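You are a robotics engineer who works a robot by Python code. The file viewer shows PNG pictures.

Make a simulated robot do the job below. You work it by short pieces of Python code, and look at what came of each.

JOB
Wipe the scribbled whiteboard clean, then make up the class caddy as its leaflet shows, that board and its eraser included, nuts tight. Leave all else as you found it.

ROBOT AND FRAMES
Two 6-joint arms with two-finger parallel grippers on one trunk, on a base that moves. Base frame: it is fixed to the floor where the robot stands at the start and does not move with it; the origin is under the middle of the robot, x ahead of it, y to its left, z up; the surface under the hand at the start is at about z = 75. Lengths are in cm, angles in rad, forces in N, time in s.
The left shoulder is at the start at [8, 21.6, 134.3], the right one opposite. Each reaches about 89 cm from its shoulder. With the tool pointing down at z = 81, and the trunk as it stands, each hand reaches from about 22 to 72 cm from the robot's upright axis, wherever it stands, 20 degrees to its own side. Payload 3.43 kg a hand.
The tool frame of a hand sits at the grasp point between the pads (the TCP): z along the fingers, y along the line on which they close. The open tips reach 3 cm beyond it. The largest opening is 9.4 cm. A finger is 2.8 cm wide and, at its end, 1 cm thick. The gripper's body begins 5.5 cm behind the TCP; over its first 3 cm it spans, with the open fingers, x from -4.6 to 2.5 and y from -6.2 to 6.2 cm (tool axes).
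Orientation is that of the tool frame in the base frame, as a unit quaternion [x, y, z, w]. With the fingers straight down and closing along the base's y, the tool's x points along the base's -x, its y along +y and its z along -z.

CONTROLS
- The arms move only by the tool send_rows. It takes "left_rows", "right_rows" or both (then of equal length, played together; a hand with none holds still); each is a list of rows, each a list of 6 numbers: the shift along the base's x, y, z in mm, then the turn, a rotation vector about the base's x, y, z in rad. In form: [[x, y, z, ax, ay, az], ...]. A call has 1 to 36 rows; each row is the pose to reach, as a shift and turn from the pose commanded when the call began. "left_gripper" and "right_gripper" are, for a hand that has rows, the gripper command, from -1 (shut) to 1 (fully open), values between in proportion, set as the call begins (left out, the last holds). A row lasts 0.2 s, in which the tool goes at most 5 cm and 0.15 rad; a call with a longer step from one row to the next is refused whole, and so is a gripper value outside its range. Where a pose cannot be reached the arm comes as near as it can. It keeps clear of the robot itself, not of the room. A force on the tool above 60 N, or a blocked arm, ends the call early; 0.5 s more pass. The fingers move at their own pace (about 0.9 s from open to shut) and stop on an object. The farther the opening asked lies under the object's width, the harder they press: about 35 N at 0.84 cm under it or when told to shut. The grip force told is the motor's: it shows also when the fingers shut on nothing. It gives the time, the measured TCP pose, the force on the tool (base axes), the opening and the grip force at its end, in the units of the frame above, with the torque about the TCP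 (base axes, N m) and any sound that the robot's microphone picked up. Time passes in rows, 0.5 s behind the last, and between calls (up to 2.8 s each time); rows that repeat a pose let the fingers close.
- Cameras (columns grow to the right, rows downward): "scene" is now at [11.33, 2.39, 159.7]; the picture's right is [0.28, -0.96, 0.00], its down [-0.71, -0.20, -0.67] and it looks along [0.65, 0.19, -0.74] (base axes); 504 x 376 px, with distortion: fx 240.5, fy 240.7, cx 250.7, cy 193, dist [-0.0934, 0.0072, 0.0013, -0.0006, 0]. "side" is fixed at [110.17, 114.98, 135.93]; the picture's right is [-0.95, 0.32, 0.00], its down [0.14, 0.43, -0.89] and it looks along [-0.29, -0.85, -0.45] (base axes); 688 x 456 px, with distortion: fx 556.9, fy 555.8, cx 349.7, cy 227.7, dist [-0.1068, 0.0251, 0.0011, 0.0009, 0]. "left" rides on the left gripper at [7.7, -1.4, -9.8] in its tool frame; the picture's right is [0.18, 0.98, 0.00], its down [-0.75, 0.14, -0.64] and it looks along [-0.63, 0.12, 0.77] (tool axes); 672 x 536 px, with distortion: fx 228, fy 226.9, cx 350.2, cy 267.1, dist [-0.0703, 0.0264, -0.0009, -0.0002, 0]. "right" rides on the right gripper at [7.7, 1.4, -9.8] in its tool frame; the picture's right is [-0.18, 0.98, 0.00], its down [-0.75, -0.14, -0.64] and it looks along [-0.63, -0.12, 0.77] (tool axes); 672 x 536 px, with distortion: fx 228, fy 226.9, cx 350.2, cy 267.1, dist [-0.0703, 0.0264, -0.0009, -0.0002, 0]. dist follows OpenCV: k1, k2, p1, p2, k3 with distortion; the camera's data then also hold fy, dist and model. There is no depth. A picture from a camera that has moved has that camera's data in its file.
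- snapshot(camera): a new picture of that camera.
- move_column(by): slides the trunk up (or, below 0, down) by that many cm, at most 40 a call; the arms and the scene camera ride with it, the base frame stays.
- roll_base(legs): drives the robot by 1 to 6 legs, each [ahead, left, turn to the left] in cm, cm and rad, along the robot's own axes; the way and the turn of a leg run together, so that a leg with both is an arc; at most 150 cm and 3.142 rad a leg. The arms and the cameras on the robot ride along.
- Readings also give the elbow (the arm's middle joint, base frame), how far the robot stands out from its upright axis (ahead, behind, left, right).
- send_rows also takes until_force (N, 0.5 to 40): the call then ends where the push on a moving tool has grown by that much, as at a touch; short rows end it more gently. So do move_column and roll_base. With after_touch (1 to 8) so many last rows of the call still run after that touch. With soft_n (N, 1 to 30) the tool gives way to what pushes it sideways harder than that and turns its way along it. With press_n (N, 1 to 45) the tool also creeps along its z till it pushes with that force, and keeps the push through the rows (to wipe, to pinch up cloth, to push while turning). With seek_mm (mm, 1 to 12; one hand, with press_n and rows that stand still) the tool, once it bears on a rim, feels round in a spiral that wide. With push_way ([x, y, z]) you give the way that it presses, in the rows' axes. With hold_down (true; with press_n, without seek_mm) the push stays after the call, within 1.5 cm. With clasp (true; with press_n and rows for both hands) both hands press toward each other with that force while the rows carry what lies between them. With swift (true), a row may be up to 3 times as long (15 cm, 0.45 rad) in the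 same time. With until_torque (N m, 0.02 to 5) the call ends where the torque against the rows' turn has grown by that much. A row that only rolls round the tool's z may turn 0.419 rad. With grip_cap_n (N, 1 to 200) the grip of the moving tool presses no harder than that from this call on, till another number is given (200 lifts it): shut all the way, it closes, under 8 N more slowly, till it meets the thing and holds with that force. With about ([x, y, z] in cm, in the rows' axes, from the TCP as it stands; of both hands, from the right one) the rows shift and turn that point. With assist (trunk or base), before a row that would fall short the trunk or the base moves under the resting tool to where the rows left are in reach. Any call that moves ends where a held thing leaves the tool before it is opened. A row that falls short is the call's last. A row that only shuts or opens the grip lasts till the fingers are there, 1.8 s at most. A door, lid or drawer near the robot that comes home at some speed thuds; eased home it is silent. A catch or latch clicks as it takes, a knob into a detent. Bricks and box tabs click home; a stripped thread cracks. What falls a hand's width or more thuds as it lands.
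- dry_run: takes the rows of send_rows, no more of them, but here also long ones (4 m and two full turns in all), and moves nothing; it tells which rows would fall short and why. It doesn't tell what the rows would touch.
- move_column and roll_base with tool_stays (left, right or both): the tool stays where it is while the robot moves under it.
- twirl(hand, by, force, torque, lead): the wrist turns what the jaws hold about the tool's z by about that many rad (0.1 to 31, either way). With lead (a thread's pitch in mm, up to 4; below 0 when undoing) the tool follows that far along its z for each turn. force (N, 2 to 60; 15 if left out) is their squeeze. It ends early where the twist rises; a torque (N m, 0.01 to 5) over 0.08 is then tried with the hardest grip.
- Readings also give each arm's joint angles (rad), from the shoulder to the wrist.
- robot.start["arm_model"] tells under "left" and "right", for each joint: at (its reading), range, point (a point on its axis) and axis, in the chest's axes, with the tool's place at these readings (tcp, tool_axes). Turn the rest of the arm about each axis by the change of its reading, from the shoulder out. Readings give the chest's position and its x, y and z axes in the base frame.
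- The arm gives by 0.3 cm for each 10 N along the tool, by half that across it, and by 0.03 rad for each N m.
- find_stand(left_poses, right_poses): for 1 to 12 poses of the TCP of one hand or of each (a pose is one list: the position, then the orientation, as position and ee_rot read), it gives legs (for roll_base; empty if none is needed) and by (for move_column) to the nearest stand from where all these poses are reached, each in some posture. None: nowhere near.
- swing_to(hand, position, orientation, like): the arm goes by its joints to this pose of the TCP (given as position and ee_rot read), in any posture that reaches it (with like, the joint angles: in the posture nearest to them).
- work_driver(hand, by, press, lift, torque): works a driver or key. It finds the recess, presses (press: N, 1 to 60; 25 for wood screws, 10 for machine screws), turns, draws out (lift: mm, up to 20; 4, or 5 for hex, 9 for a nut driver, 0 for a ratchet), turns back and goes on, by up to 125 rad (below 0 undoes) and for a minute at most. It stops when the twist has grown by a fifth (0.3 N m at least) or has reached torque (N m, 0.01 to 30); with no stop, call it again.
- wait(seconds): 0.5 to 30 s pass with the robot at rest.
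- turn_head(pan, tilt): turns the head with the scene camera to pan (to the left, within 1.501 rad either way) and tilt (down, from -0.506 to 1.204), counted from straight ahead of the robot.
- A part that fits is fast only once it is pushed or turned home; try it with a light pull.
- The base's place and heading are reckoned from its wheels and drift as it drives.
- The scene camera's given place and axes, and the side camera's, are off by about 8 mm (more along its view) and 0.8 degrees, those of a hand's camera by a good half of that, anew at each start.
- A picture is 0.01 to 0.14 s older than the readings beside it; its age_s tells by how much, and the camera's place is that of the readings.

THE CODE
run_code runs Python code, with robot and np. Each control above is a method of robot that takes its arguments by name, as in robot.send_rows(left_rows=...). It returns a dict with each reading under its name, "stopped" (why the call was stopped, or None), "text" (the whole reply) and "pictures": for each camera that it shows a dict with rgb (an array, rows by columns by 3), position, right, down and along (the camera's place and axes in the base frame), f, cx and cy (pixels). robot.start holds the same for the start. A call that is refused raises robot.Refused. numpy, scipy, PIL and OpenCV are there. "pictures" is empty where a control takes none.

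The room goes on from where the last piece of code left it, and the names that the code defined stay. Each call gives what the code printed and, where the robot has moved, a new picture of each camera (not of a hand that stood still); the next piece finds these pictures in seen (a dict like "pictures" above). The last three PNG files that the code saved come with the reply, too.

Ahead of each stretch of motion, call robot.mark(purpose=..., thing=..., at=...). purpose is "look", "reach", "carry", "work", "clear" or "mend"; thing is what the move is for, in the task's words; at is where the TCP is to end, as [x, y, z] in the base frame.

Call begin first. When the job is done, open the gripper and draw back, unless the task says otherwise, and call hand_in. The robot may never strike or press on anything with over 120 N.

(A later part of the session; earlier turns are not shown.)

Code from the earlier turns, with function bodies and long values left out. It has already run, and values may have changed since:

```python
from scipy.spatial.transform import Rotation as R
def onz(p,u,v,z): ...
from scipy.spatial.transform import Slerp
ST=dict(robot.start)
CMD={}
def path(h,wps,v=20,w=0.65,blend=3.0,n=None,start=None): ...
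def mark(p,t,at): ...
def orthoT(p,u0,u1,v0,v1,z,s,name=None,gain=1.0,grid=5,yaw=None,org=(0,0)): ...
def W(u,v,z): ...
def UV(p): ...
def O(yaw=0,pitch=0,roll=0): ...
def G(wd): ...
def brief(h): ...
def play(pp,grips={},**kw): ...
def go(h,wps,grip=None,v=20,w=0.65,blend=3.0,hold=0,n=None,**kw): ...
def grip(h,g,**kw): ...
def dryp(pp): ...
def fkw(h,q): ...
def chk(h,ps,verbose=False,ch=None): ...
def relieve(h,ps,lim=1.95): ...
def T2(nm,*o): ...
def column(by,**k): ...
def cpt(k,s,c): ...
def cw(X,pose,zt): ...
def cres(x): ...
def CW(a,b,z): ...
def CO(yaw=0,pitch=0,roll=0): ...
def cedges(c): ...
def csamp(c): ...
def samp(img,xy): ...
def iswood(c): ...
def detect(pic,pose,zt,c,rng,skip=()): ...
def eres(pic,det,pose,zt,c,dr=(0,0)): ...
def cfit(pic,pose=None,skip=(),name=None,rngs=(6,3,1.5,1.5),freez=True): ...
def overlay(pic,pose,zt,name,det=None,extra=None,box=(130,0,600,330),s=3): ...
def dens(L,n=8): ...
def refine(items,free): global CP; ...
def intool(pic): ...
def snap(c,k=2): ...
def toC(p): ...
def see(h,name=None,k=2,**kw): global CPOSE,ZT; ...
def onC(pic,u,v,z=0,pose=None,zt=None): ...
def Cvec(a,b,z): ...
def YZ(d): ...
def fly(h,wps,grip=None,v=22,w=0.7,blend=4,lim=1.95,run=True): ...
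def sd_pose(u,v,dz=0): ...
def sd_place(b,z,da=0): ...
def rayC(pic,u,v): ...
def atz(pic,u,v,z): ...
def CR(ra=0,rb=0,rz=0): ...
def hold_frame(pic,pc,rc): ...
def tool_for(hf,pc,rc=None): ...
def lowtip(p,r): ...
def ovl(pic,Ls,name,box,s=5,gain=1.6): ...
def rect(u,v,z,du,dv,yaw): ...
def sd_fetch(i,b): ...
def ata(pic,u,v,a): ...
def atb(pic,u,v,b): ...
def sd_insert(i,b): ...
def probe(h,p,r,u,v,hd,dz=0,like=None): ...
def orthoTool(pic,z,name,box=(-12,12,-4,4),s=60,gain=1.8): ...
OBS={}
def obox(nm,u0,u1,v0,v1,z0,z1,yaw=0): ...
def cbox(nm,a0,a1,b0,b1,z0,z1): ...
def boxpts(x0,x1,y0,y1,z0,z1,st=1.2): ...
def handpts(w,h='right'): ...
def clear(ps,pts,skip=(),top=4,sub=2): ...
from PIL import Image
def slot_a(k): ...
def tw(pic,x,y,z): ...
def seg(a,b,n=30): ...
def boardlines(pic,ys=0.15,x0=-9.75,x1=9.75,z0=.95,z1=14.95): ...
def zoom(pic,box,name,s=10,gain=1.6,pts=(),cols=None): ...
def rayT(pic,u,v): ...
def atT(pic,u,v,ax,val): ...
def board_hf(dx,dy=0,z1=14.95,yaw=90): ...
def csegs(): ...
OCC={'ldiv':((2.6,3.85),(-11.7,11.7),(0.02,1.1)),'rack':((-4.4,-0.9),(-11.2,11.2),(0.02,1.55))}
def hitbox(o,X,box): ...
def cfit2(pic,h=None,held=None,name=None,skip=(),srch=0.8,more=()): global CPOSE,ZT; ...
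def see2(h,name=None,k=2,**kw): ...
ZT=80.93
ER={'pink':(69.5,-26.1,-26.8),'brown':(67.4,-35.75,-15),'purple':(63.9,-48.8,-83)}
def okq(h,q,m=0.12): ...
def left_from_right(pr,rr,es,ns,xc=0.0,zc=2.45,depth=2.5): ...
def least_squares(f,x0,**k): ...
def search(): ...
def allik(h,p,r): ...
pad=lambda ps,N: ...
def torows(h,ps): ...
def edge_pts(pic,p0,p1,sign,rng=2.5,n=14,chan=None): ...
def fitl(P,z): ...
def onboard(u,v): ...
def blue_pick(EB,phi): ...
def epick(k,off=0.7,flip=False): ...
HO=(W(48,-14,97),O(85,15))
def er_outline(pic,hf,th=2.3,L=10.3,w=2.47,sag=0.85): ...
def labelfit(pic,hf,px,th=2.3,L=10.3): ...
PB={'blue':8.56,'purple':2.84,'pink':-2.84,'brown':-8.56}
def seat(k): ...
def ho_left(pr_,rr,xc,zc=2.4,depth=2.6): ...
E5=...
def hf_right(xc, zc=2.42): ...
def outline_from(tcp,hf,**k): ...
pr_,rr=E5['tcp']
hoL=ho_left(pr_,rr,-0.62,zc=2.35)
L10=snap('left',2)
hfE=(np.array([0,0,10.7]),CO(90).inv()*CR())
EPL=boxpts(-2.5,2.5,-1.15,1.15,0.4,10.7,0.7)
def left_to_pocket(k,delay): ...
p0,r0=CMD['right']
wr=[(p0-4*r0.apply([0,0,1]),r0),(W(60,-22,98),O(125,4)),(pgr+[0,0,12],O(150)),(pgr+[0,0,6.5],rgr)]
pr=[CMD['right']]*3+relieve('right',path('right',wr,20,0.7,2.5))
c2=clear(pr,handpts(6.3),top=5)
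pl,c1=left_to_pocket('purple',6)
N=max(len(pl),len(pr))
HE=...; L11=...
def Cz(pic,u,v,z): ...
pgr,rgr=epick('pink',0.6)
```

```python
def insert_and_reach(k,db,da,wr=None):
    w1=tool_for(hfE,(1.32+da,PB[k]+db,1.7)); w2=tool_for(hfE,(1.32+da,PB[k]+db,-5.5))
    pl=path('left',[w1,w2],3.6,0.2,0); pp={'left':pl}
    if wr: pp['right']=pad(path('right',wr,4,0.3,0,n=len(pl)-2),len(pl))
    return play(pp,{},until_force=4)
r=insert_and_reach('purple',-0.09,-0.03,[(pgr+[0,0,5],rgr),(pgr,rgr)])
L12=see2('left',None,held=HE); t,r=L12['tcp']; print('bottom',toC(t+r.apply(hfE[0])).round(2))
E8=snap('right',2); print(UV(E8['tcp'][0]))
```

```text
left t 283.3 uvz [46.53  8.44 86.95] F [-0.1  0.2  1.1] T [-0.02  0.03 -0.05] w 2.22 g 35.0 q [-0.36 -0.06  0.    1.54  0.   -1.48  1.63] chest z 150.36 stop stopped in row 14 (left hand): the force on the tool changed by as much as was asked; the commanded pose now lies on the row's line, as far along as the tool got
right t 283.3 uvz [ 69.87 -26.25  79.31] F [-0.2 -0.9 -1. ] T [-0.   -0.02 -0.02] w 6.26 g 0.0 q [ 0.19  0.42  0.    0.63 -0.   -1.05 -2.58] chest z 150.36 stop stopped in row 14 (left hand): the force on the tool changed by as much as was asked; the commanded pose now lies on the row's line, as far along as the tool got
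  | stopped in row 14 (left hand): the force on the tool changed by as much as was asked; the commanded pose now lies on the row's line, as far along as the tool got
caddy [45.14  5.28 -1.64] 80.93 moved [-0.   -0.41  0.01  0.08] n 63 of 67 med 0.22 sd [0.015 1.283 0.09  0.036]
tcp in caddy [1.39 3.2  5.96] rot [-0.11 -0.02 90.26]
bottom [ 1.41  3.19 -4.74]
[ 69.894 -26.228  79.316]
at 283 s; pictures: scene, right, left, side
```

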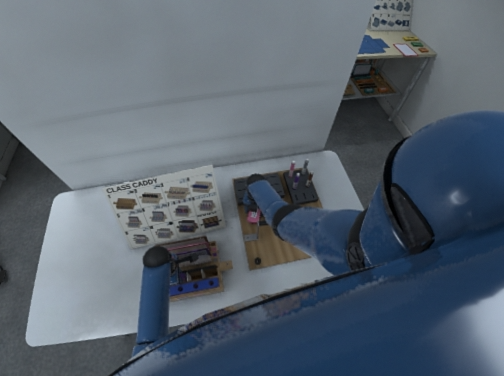

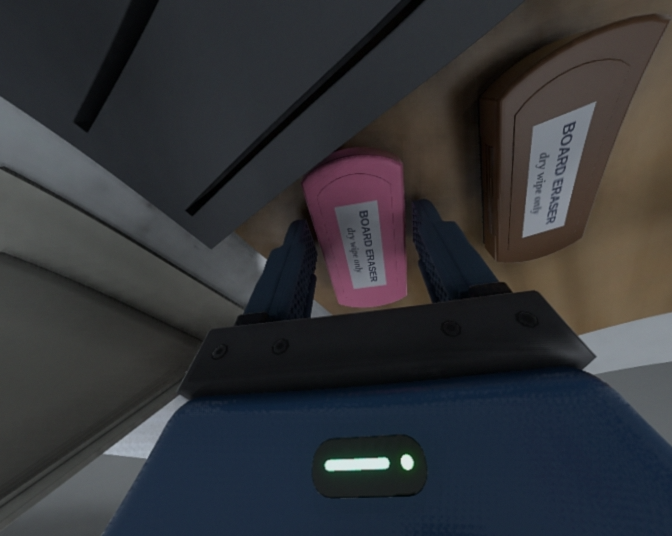

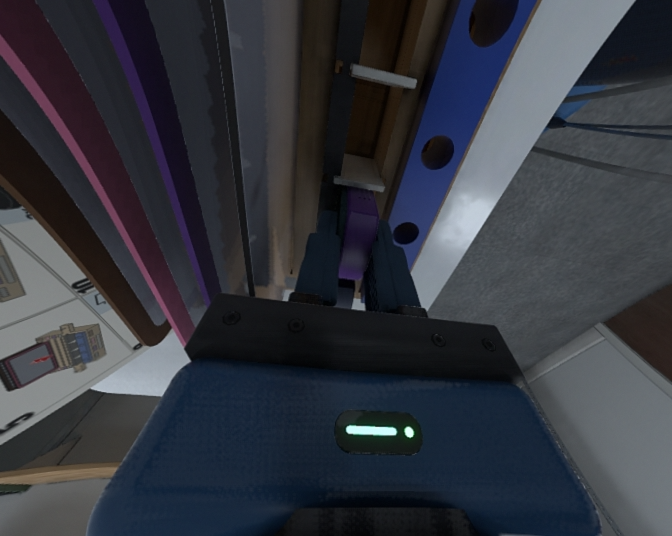

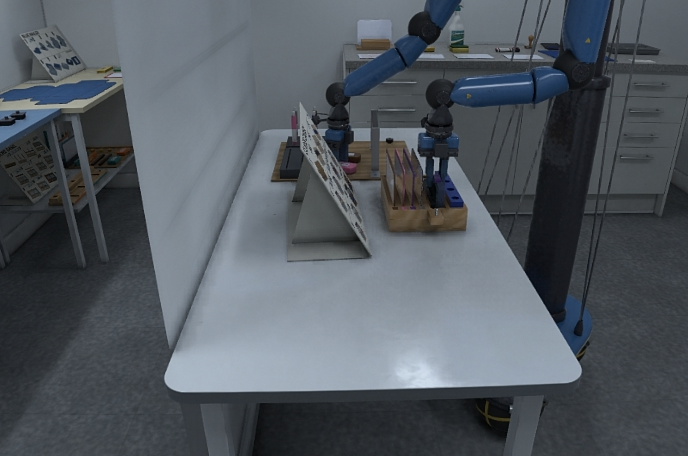

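```python
CPOSE=np.array([45.16,5.61,-1.6]); ZT=80.92
OCC['rack']=((-4.4,-0.9),(-11.2,11.2),(0.02,1.44))
HB_={'grey':8.53,'purple':2.85,'pink':-2.85,'brown':-8.53}; HA=-2.68
def holesegs(ks=None):
    S=[]
    for k in (ks or HB_):
        th=np.linspace(0,2*np.pi,13); P=np.c_[HA+.955*np.cos(th),HB_[k]+.955*np.sin(th),np.full(13,1.5)]
        S+=[('hole',tuple(P[i]),tuple(P[i+1])) for i in range(12)]
    return S
cfit2(L12,'left',HE,more=holesegs())
seat('purple'); del OBS['e_pink']
def pairdist(pl,ptsl,pr,ptsr):
    from scipy.spatial import cKDTree
    d=[cKDTree(a[0]+a[1].apply(ptsl)).query(b[0]+b[1].apply(ptsr))[0].min() for a,b in zip(pl,pr)]
    print('hand to hand',np.round(d,0)); return min(d)
def plan_meet(xc):
    p0,r0=CMD['right']; mid=Slerp([0,1],R.concatenate([r0,HO[1]]))
    wr=[(np.r_[p0[:2],90],mid(0.0)),(p0*0.75+HO[0]*0.25+[0,0,13.3],mid(0.35)),(p0*0.4+HO[0]*0.6+[0,0,8],mid(0.75)),HO]
    pr=relieve('right',path('right',wr,20,0.7,2.5)); EPr=boxpts(xc-5.15,xc+5.15,-2.5,2.5,1.2,3.6,0.8)
    c2=clear(pr[2:],EPr); clear(pr[1:],handpts(4.9))
    p0,r0=CMD['left']; pre=ho_left(*HO,xc,zc=2.35,depth=-2.5); far=ho_left(*HO,xc,zc=2.35,depth=-4.5); sl_=Slerp([0,1],R.concatenate([r0,pre[1]]))
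    wl=[(p0+[0,0,4.5],r0),(np.r_[(p0*0.6+far[0]*0.4)[:2],97.5],sl_(0.4)),(far[0]+[0,0,0.3],sl_(0.97)),pre]
    pl=path('left',wl,16,0.66,2); c1=clear(pl[2:],handpts(3.8,'left'))
    N=max(len(pl),len(pr)+1); pl=[CMD['left']]*(N-len(pl))+pl; pr=pad(pr,N)
    c3=pairdist(pl,handpts(3.8,'left'),pr,np.r_[EPr,handpts(4.9)]); return pl,pr,min(c1,c2,c3)
mark('clear','purple eraser',CMD['left'][0]+[0,0,4])
r=play({'left':[CMD['left']]*2,'right':[CMD['right']]*2},{'left':G(3.8),'right':-1})
E9=snap('right',2)
pl,pr,c=plan_meet(-0.55)
if c>1.2 and 4.7<ST['right_gripper_width']<5.1 and dryp({'left':pl,'right':pr}):
    mark('carry','pink eraser',HO[0])
    r=play({'left':pl,'right':pr})
    L13=snap('left',2); E10=snap('right',2); hfR=hf_right(-0.55,2.38)
    i1=zoom(L13,(310,135,410,255),None,8,gain=2.0,pts=outline_from(E10['tcp'],hfR,th=2.2)); i2=zoom(E10,(290,140,420,332),None,5,gain=1.6,pts=outline_from(E10['tcp'],hfR,th=2.2))
    Image.fromarray(np.hstack([i1,i2])).save('a.png')
```

```text
caddy [45.16  5.74 -1.59] 80.96 moved [-0.01  0.13  0.01  0.04] n 144 of 144 med 0.2 sd [0.008 0.007 0.042 0.015]
tcp in caddy [1.39 2.74 5.93] rot [-0.11 -0.02 90.21]
left t 284.5 uvz [46.52  8.44 86.93] F [ 0.9 -0.3 -0.5] T [0.   0.02 0.03] w 3.83 g 0.1 q [-0.36 -0.06  0.    1.54  0.   -1.48  1.63] chest z 150.37 stop None
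right t 284.5 uvz [ 69.92 -26.27  79.36] F [-0.3 -0.6  0.9] T [-0.04  0.03  0.01] w 4.88 g 34.8 q [ 0.19  0.43  0.    0.63 -0.   -1.05 -2.58] chest z 150.37 stop None
clear [('hlegL', (2.06, 2)), ('hbar', (2.32, 2)), ('brack', (5.22, 0)), ('s_plain', (6.08, 11))]
clear [('brack', (2.62, 0)), ('hlegL', (3.57, 5)), ('hbar', (3.68, 5)), ('e_brown', (4.22, 0))]
clear [('s_plain', (1.17, 2)), ('p_purple', (2.55, 0)), ('s_purple', (3.16, 0)), ('p_blue', (3.34, 0))]
hand to hand [27. 27. 27. 26. 24. 22. 20. 19. 18. 16. 12.  9.  6.  6.  5.  5.  4.  3.  3.]
at 285 s; pictures: scene, right, left, side
```

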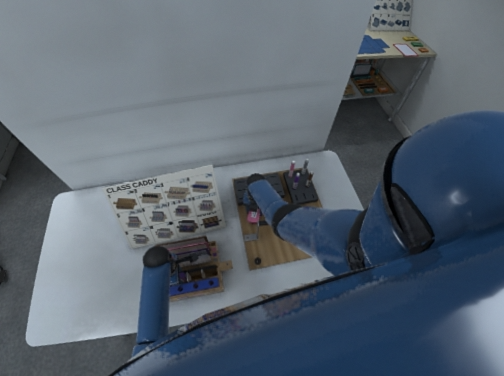

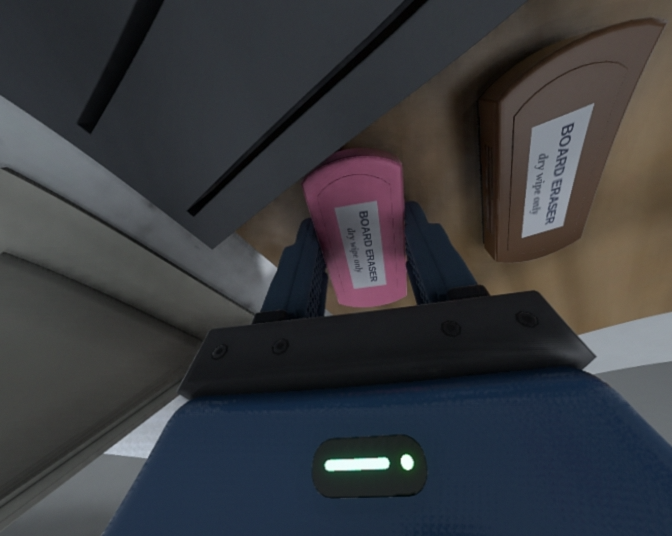

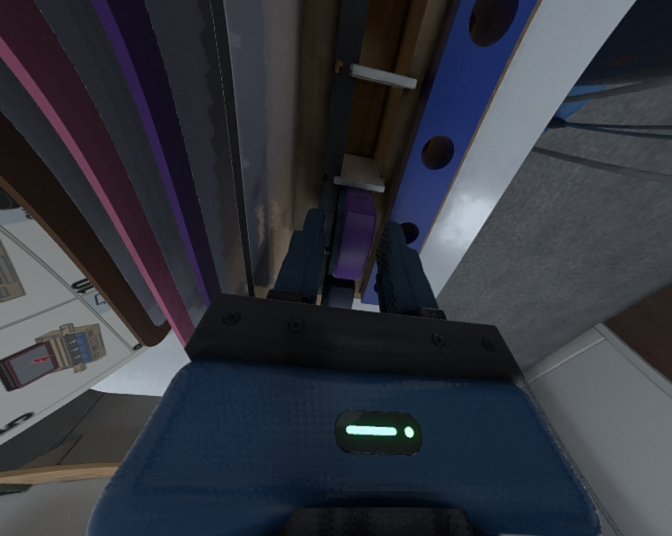

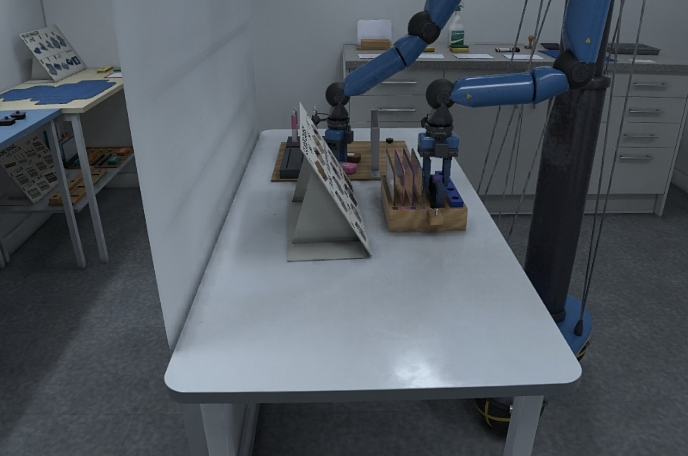

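```python
def plan_meet(xc,wr=None):
    p0,r0=CMD['right']; mid=Slerp([0,1],R.concatenate([r0,HO[1]]))
    wr=wr or [(np.r_[p0[:2],91],mid(0.0)),(p0*0.75+HO[0]*0.25+[0,0,13.8],mid(0.35)),(p0*0.4+HO[0]*0.6+[0,0,8],mid(0.75)),HO]
    pr=relieve('right',path('right',wr,20,0.7,2.5)); EPr=boxpts(xc-5.15,xc+5.15,-2.5,2.5,1.2,3.6,0.8)
    c2=clear(pr[2:],EPr); c4=clear(pr[1:],handpts(4.9))
    p0,r0=CMD['left']; pre=ho_left(*HO,xc,zc=2.35,depth=-2.5); far=ho_left(*HO,xc,zc=2.35,depth=-4.5); sl_=Slerp([0,1],R.concatenate([r0,pre[1]]))
    wl=[(p0+[0,0,4.5],r0),(np.r_[(p0*0.6+far[0]*0.4+Cvec(-2,0,0))[:2],97.5],sl_(0.4)),(far[0]+[0,0,0.3],sl_(0.97)),pre]
    pl=path('left',wl,16,0.66,2); c1=clear(pl[2:],handpts(3.8,'left'))
    N=max(len(pl),len(pr)+1); pl=[CMD['left']]*(N-len(pl))+pl; pr=pad(pr,N)
    c3=pairdist(pl,handpts(3.8,'left'),pr,np.r_[EPr,handpts(4.9)]); return pl,pr,min(c1,c2,c3,c4)
pl,pr,c=plan_meet(-0.5)
if c>1.1 and dryp({'left':pl,'right':pr}):
    mark('carry','pink eraser',HO[0])
    r=play({'left':pl,'right':pr})
    L13=snap('left',2); E10=snap('right',2); hfR=hf_right(-0.5,2.38)
    i1=zoom(L13,(310,135,410,255),None,8,gain=2.0,pts=outline_from(E10['tcp'],hfR,th=2.2)); i2=zoom(E10,(290,140,420,332),None,5,gain=1.6,pts=outline_from(E10['tcp'],hfR,th=2.2))
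    Image.fromarray(np.hstack([i1,i2])).save('a.png')
```

```text
clear [('hlegL', (2.24, 2)), ('hbar', (2.48, 2)), ('brack', (5.44, 0)), ('s_plain', (6.09, 11))]
clear [('brack', (2.72, 0)), ('hlegL', (4.01, 5)), ('hbar', (4.12, 5)), ('e_brown', (4.29, 0))]
clear [('s_plain', (1.42, 0)), ('p_purple', (2.51, 0)), ('s_purple', (3.31, 0)), ('p_blue', (3.32, 0))]
hand to hand [27. 27. 27. 26. 24. 23. 21. 20. 18. 17. 13.  9.  7.  6.  5.  5.  4.  3.  3.]
dry 19 every row is in reach
left t 288.8 uvz [48.92 -2.69 97.58] F [ 0.1 -0.2 -0.4] T [0.02 0.05 0.03] w 3.83 g 0.0 q [-0.12  0.1   0.    1.2   1.25 -1.73  2.81] chest z 150.37 stop None
right t 288.8 uvz [ 47.97 -14.14  96.86] F [ 0.4 -0.8 -0.6] T [-0.01 -0.01  0.  ] w 4.88 g 35.0 q [-0.19 -0.31  0.    2.07  0.22 -1.61 -0.99] chest z 150.37 stop None
at 289 s; pictures: scene, right, left, side, a.png
```

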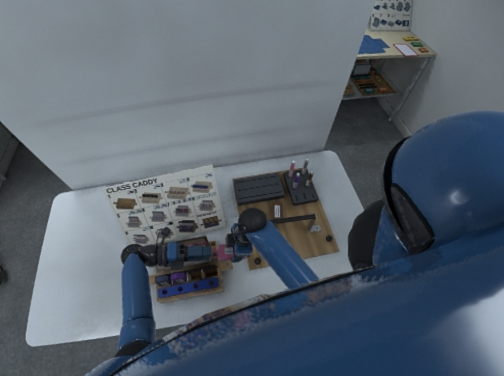

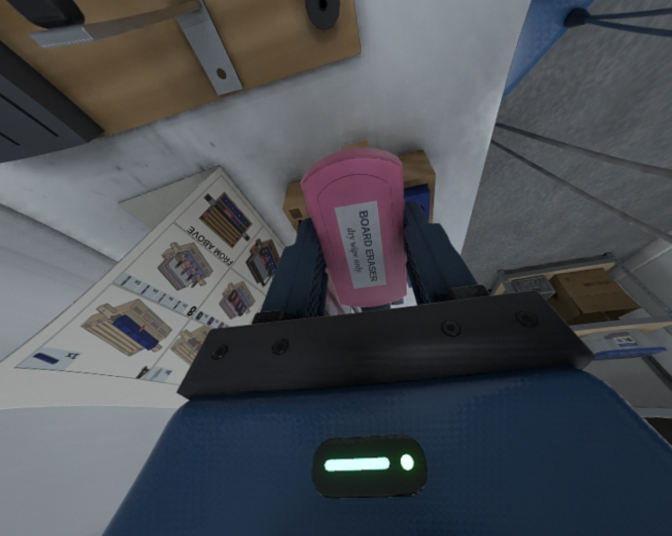

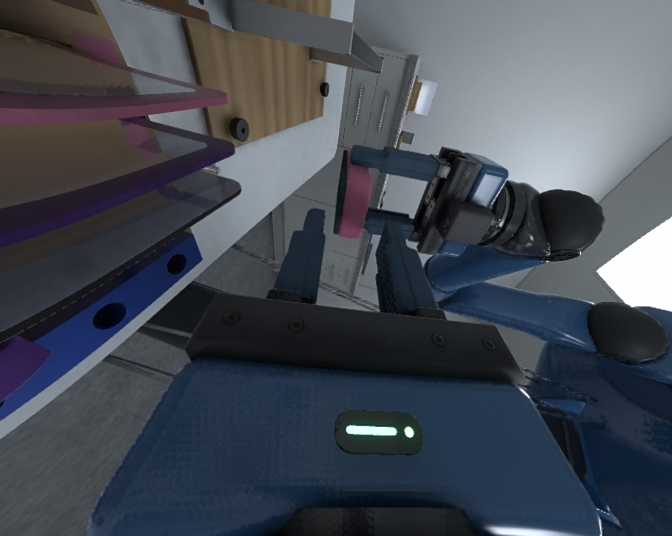

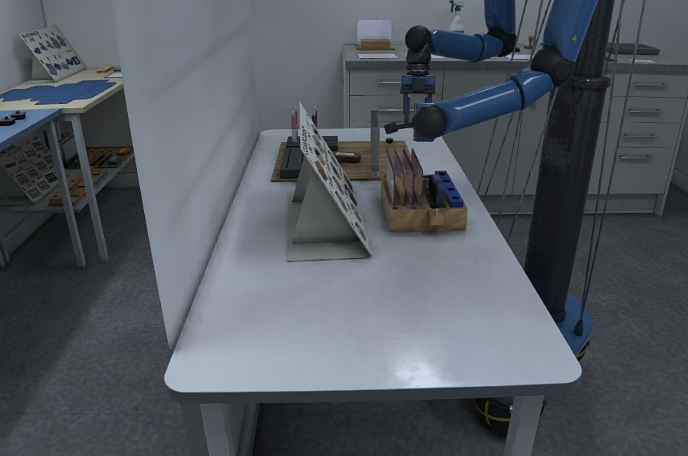

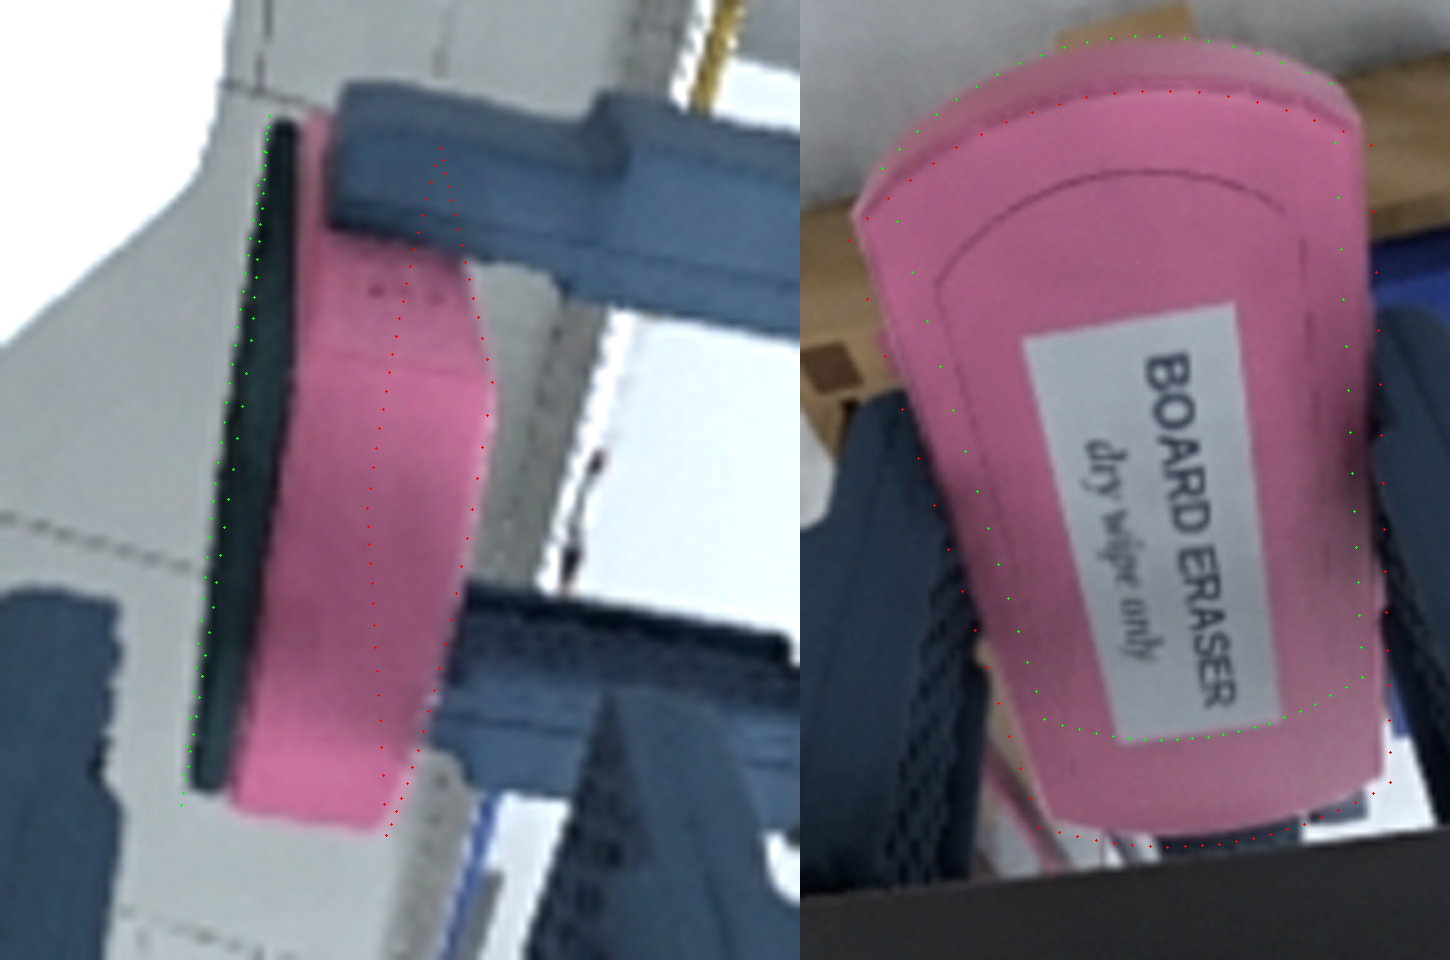

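```python
hoL=ho_left(*E10['tcp'],-0.42,zc=2.38)
mark('reach','pink eraser',hoL[0])
r=go('left',[hoL],v=10)
r=grip('left',-1); brief('right')
assert 2.0<ST['left_gripper_width']<2.5
L14=snap('left',1); snap('right',1)
obox('e_brown',67.25-5.15,67.25+5.15,-35.77-2.47,-35.77+2.47,75.75,78.0,-14.7)
ER['brown']=(67.25,-35.77,162.0)
pgr,rgr=epick('brown',0.6)
p0,r0=CMD['right']
wr=[(p0-4*r0.apply([0,0,1]),r0),(W(59,-26,98),O(125,4)),(pgr+[0,0,14.5],O(158)),(pgr+[0,0,6.5],rgr)]
pr=[CMD['right']]*3+relieve('right',path('right',wr,20,0.7,2.5)); c2=clear(pr,handpts(6.3),top=5); clear([(pgr,rgr)],handpts(6.3),top=5)
pl,c1=left_to_pocket('pink',6)
N=max(len(pl),len(pr)); print(len(pl),len(pr)); ok=dryp({'right':pr+[(pgr,rgr)]})
if ok and c1>0.9 and c2>1.2 and dryp({'left':pad(pl,N),'right':pad(pr,N)}):
    mark('carry','pink eraser',tool_for(hfE,(1.32,-2.84,-5))[0])
    r=play({'left':pad(pl,N),'right':pad(pr,N)},{'right':G(6.3)})
    L15=see2('left','a.png',held=HE,more=holesegs()); E11=snap('right',2)
    zoom(L15,(300,130,420,280),'b.png',7,gain=2.0,pts=er_outline(L15,hfE,th=2.2))
    orthoT(E11,60,76,-44,-28,78.0,45,'c.png',gain=1.6,grid=1)
```

```text
left t 290.2 uvz [48.55 -7.82 96.16] F [-0.2  0.1 -0.3] T [-0.   -0.03  0.  ] w 3.83 g 0.2 q [-0.26  0.09  0.    1.17  1.29 -1.6   2.82] chest z 150.37 stop None
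left t 290.9 uvz [48.54 -7.85 96.12] F [-2.4 -1.6  2.8] T [ 0.08 -0.01  0.02] w 2.55 g 34.4 q [-0.26  0.1   0.    1.17  1.29 -1.6   2.82] chest z 150.37 stop None
right t 290.9 uvz [ 48.   -14.07  96.91] F [ 1.8  0.9 -2.7] T [-0.25  0.03 -0.08] w 4.88 g 34.6 q [-0.19 -0.31  0.    2.07  0.22 -1.62 -0.98] chest z 150.37 stop None
Traceback (most recent call last):
  File "code156", line 5, in <module>
    assert 2.0<ST['left_gripper_width']<2.5
           ^^^^^^^^^^^^^^^^^^^^^^^^^^^^^^^^
AssertionError
at 291 s; pictures: scene, left, side
```

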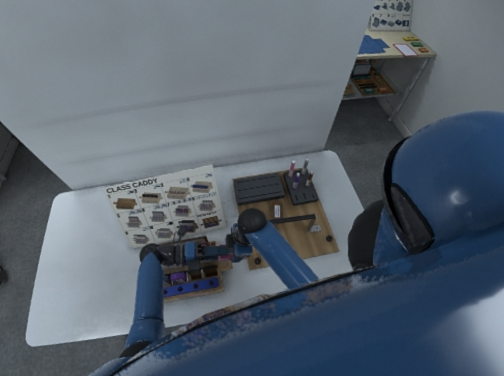

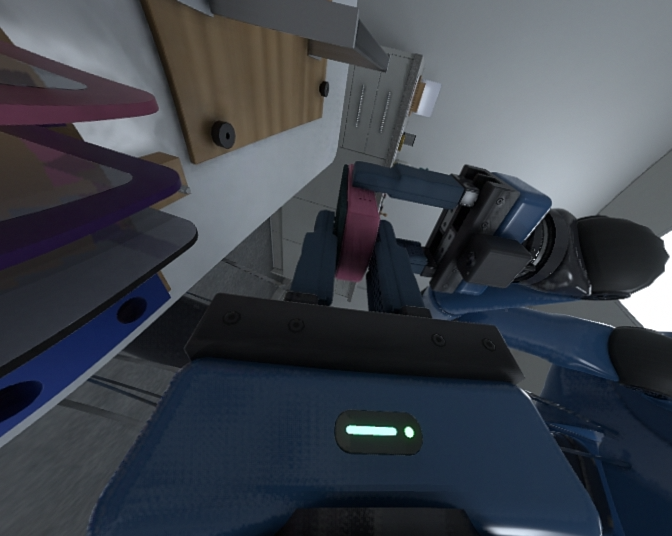

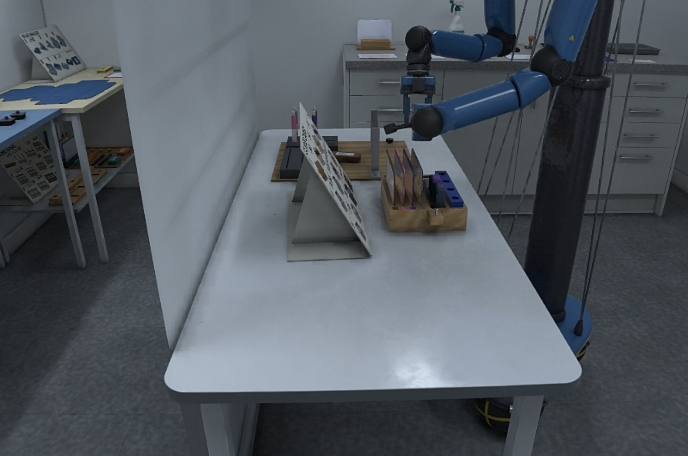

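```python
L14=snap('left',2); E10b=snap('right',2); brief('left'); brief('right')
i1=zoom(L14,(300,150,420,300),None,6,gain=2.2,pts=er_outline(L14,hfE,th=2.2)); i2=zoom(L10,(300,150,420,300),None,6,gain=2.2,pts=er_outline(L10,hfE,th=2.2))
Image.fromarray(np.hstack([i1,i2])).save('a.png')
```

```text
left t 290.9 uvz [48.54 -7.85 96.12] F [-2.4 -1.6  2.8] T [ 0.08 -0.01  0.02] w 2.55 g 34.4 q [-0.26  0.1   0.    1.17  1.29 -1.6   2.82] chest z 150.37 stop None
right t 290.9 uvz [ 48.   -14.07  96.91] F [ 1.8  0.9 -2.7] T [-0.25  0.03 -0.08] w 4.88 g 34.6 q [-0.19 -0.31  0.    2.07  0.22 -1.62 -0.98] chest z 150.37 stop None
at 291 s; pictures: a.png
```

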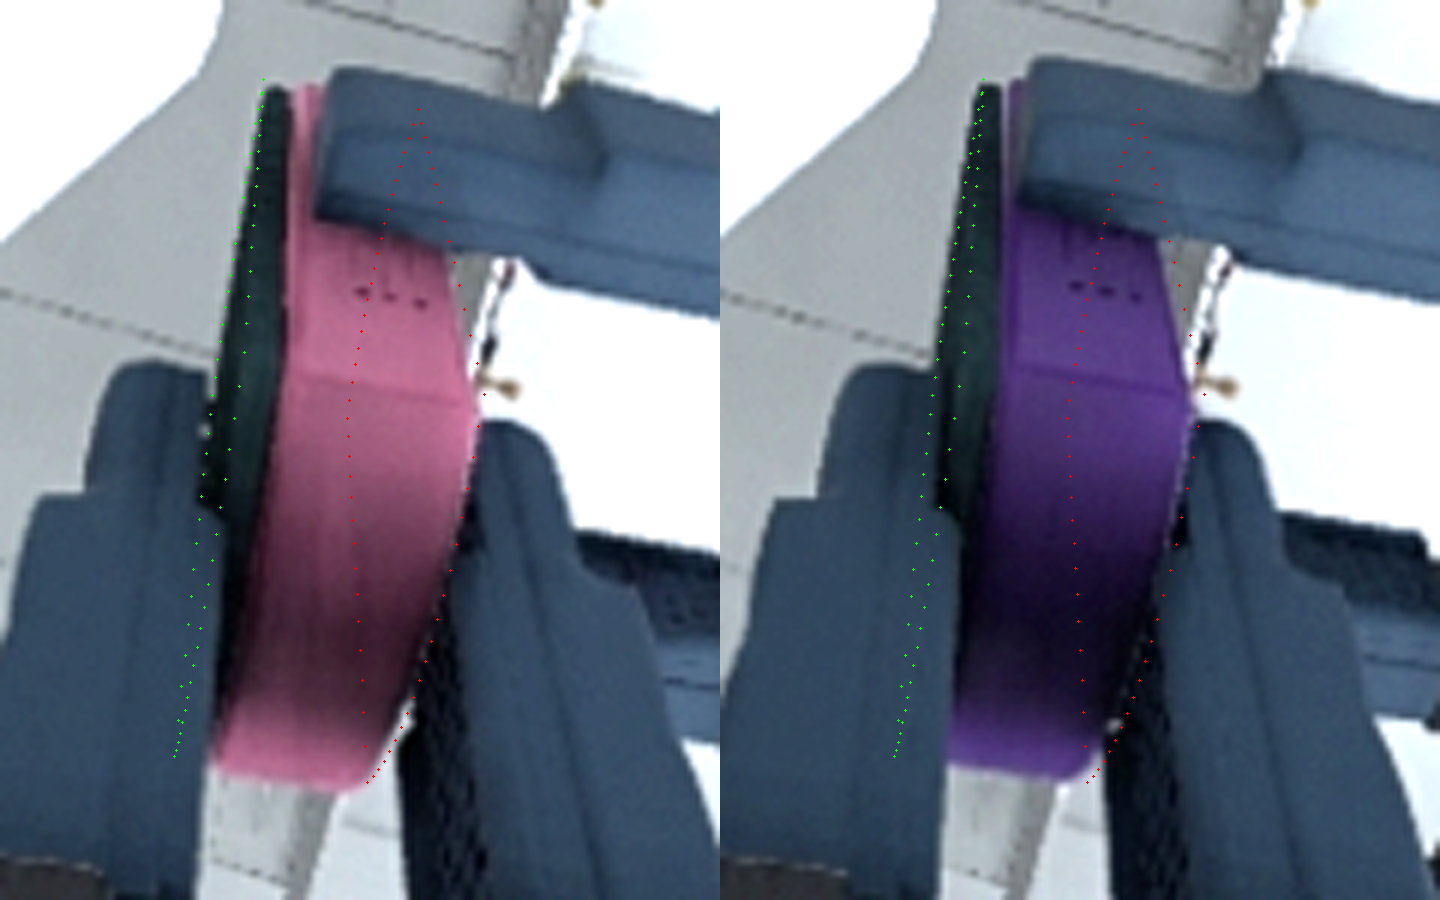

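```python
obox('e_brown',67.25-5.15,67.25+5.15,-35.77-2.47,-35.77+2.47,75.75,78.0,-14.7)
ER['brown']=(67.25,-35.77,162.0)
pgr,rgr=epick('brown',0.6)
p0,r0=CMD['right']
wr=[(p0-4*r0.apply([0,0,1]),r0),(W(59,-26,98),O(125,4)),(pgr+[0,0,14.5],O(158)),(pgr+[0,0,6.5],rgr)]
pr=[CMD['right']]*3+relieve('right',path('right',wr,20,0.7,2.5)); c2=clear(pr,handpts(6.3),top=5); clear([(pgr,rgr)],handpts(6.3),top=5)
pl,c1=left_to_pocket('pink',6)
N=max(len(pl),len(pr)); print(len(pl),len(pr)); ok=dryp({'right':pr+[(pgr,rgr)]})
if ok and c1>0.9 and c2>1.2 and dryp({'left':pad(pl,N),'right':pad(pr,N)}):
    mark('carry','pink eraser',tool_for(hfE,(1.32,-2.84,-5))[0])
    r=play({'left':pad(pl,N),'right':pad(pr,N)},{'right':G(6.3)})
    L15=see2('left','a.png',held=HE,more=holesegs()); E11=snap('right',2)
    zoom(L15,(300,130,420,280),'b.png',7,gain=2.0,pts=er_outline(L15,hfE,th=2.2))
    orthoT(E11,60,76,-44,-28,78.0,45,'c.png',gain=1.6,grid=1)
```

```text
clear [('hbar', (3.26, 12)), ('e_brown', (4.88, 17)), ('hlegL', (4.98, 11)), ('brack', (5.93, 17)), ('block', (6.1, 17))]
clear [('tray', (0.55, 0)), ('e_brown', (0.56, 0)), ('table', (1.3, 0)), ('brack', (3.61, 0)), ('block', (3.67, 0))]
clear [('div', (2.76, 18)), ('rack', (2.89, 18)), ('s_plain', (3.7, 18)), ('p_purple', (3.95, 18))]
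clear [('s_plain', (2.38, 21)), ('s_purple', (3.45, 0)), ('s_pink', (4.73, 0)), ('p_purple', (5.1, 21))]
22 18
dry 19 every row is in reach
dry 22 every row is in reach
left t 296.1 uvz [46.39  2.78 94.03] F [ 0.1  0.  -0.9] T [-0.   -0.02 -0.05] w 2.19 g 35.7 q [-0.53 -0.06  0.    1.77  0.   -1.71  1.8 ] chest z 150.37 stop None
right t 296.1 uvz [ 67.92 -35.96  85.94] F [ 0.5 -0.5 -0.1] T [ 0.01 -0.03  0.02] w 6.27 g 0.1 q [ 0.42  0.23  0.    1.16  0.   -1.4  -2.96] chest z 150.37 stop None
caddy [45.22  5.7  -1.59] 80.97 moved [ 0.07 -0.03  0.    0.  ] n 238 of 238 med 0.2 sd [0.005 0.003 0.028 0.01 ]
tcp in caddy [ 1.3  -2.82 13.06] rot [ 0.05  0.09 90.22]
at 296 s; pictures: scene, right, left, side, a.png, b.png, c.png
```

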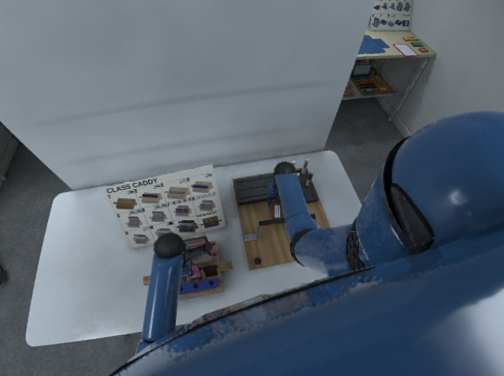

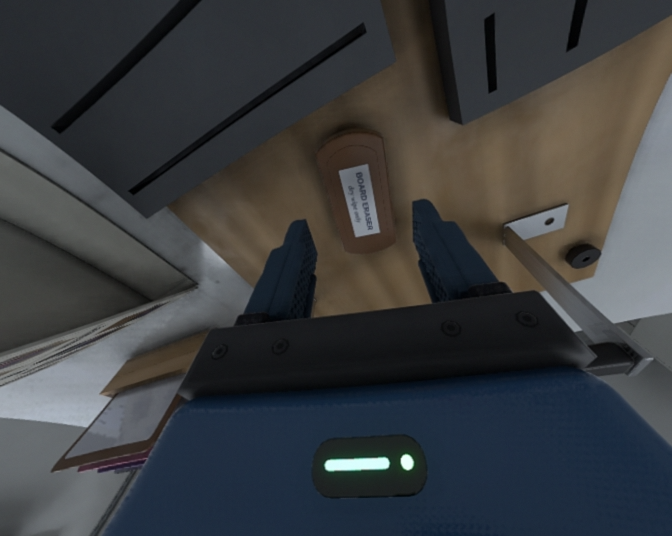

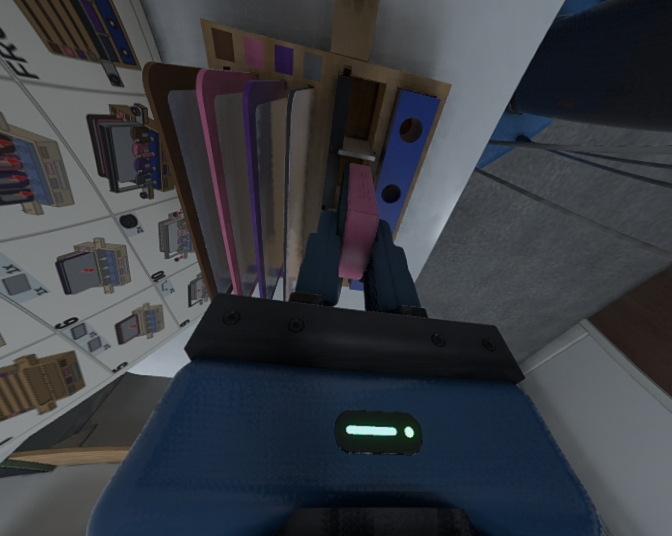

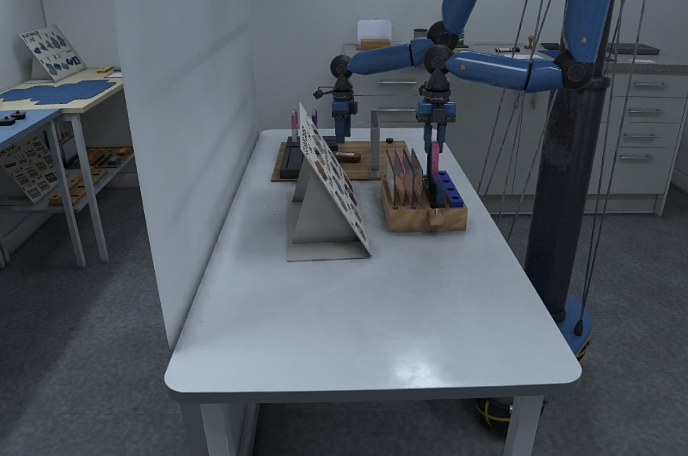

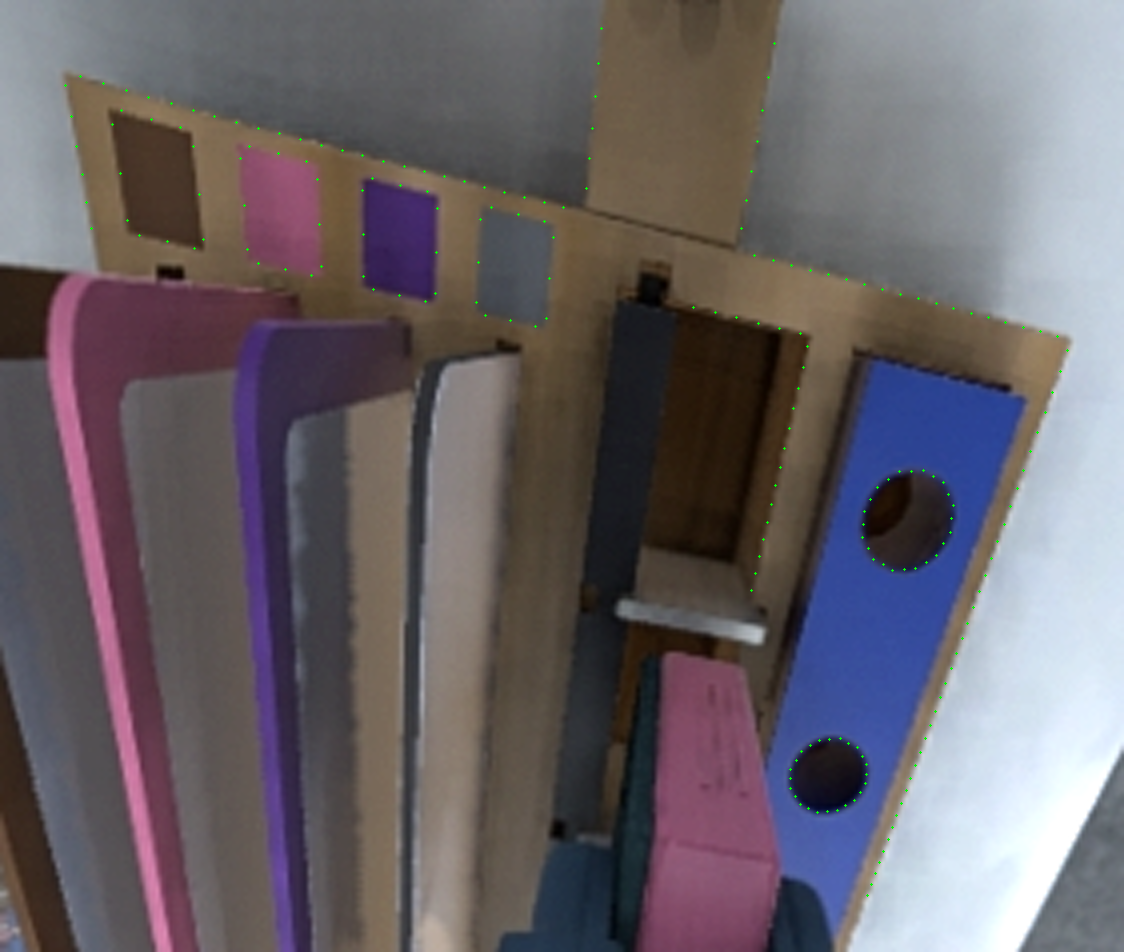

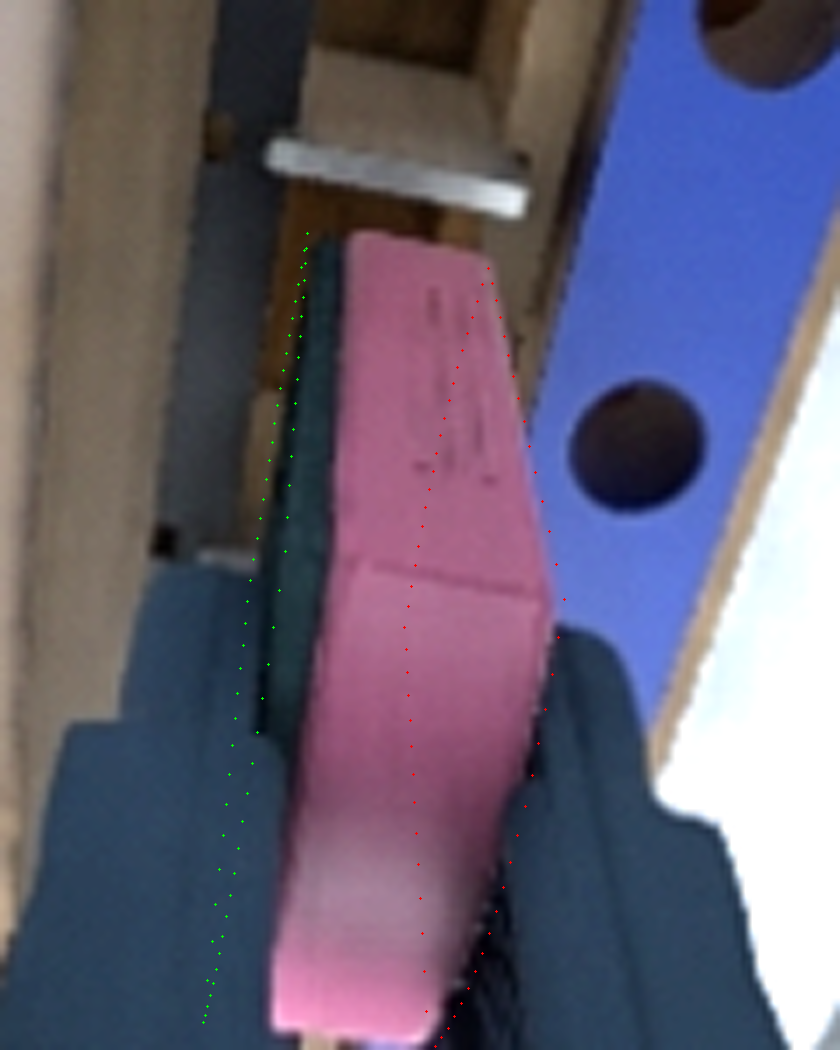

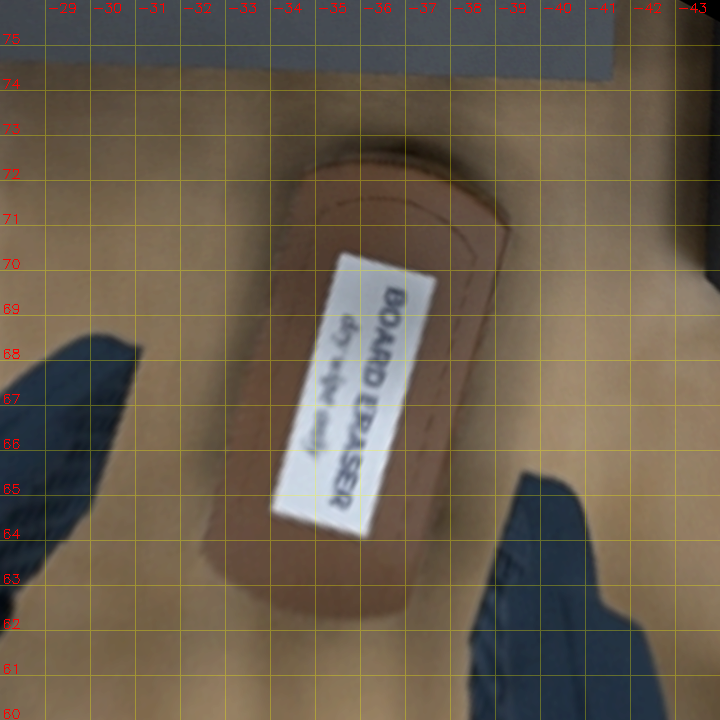

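```python
ER['brown']=(67.24,-35.85,162.0); pgr,rgr=epick('brown',0.55)
r=insert_and_reach('pink',0.0,0.03,[(pgr+[0,0,5],rgr),(pgr,rgr)])
L16=see2('left',None,held=HE,more=holesegs()); t,r=L16['tcp']; bz=toC(t+r.apply(hfE[0])); print('bottom',bz.round(2))
E12=snap('right',2); print(UV(E12['tcp'][0]))
if bz[2]<-4.5 and E12['tcp'][0][2]<79.6:
    seat('pink'); del OBS['e_brown']
    mark('clear','pink eraser',CMD['left'][0]+[0,0,4])
    r=play({'left':[CMD['left']]*2,'right':[CMD['right']]*2},{'left':G(3.8),'right':-1})
    E13=snap('right',2)
    pl,pr,c=plan_meet(-0.5)
```

```text
left t 300.1 uvz [46.4   2.75 86.91] F [-0.5 -0.1  1.6] T [0.04 0.06 0.02] w 2.19 g 34.4 q [-0.53 -0.04  0.    1.52  0.   -1.48  1.79] chest z 150.36 stop stopped in row 13 (left hand): the force on the tool changed by as much as was asked; the commanded pose now lies on the row's line, as far along as the tool got
right t 300.1 uvz [ 67.87 -36.01  79.53] F [0.3 0.2 0.7] T [ 0.03 -0.    0.  ] w 6.27 g 0.1 q [ 0.42  0.33  0.    0.78  0.   -1.12 -2.96] chest z 150.36 stop stopped in row 13 (left hand): the force on the tool changed by as much as was asked; the commanded pose now lies on the row's line, as far along as the tool got
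  | stopped in row 13 (left hand): the force on the tool changed by as much as was asked; the commanded pose now lies on the row's line, as far along as the tool got
caddy [45.19  5.66 -1.7 ] 80.95 moved [-0.03 -0.05 -0.11 -0.02] n 201 of 201 med 0.3 sd [0.005 0.003 0.028 0.007]
tcp in caddy [ 1.38 -2.83  5.92] rot [ 0.13  0.32 90.3 ]
bottom [ 1.33 -2.85 -4.78]
[ 67.795 -36.017  79.486]
left t 301.2 uvz [46.34  2.76 86.88] F [ 0.  -0.4 -0.2] T [-0.   -0.02  0.  ] w 3.81 g 0.0 q [-0.53 -0.04  0.    1.52  0.   -1.48  1.79] chest z 150.37 stop None
right t 301.2 uvz [ 67.86 -36.03  79.51] F [ 0.  -0.5  0.3] T [ 0.01 -0.02 -0.02] w 4.96 g 35.3 q [ 0.42  0.34  0.    0.78  0.   -1.11 -2.96] chest z 150.37 stop None
clear [('hbar', (0.93, 3)), ('hlegL', (3.42, 10)), ('brack', (5.09, 0)), ('s_plain', (6.09, 13))]
clear [('hbar', (3.61, 5)), ('tray', (4.27, 0)), ('brack', (4.4, 0)), ('m_purple', (4.78, 0))]
clear [('s_plain', (1.43, 0)), ('p_pink', (2.49, 0)), ('p_purple', (3.16, 0)), ('s_purple', (3.31, 0))]
hand to hand [29. 29. 29. 29. 27. 26. 25. 24. 22. 21. 18. 15. 11.  7.  5.  4.  4.  3.  3.]
at 301 s; pictures: scene, right, left, side
```

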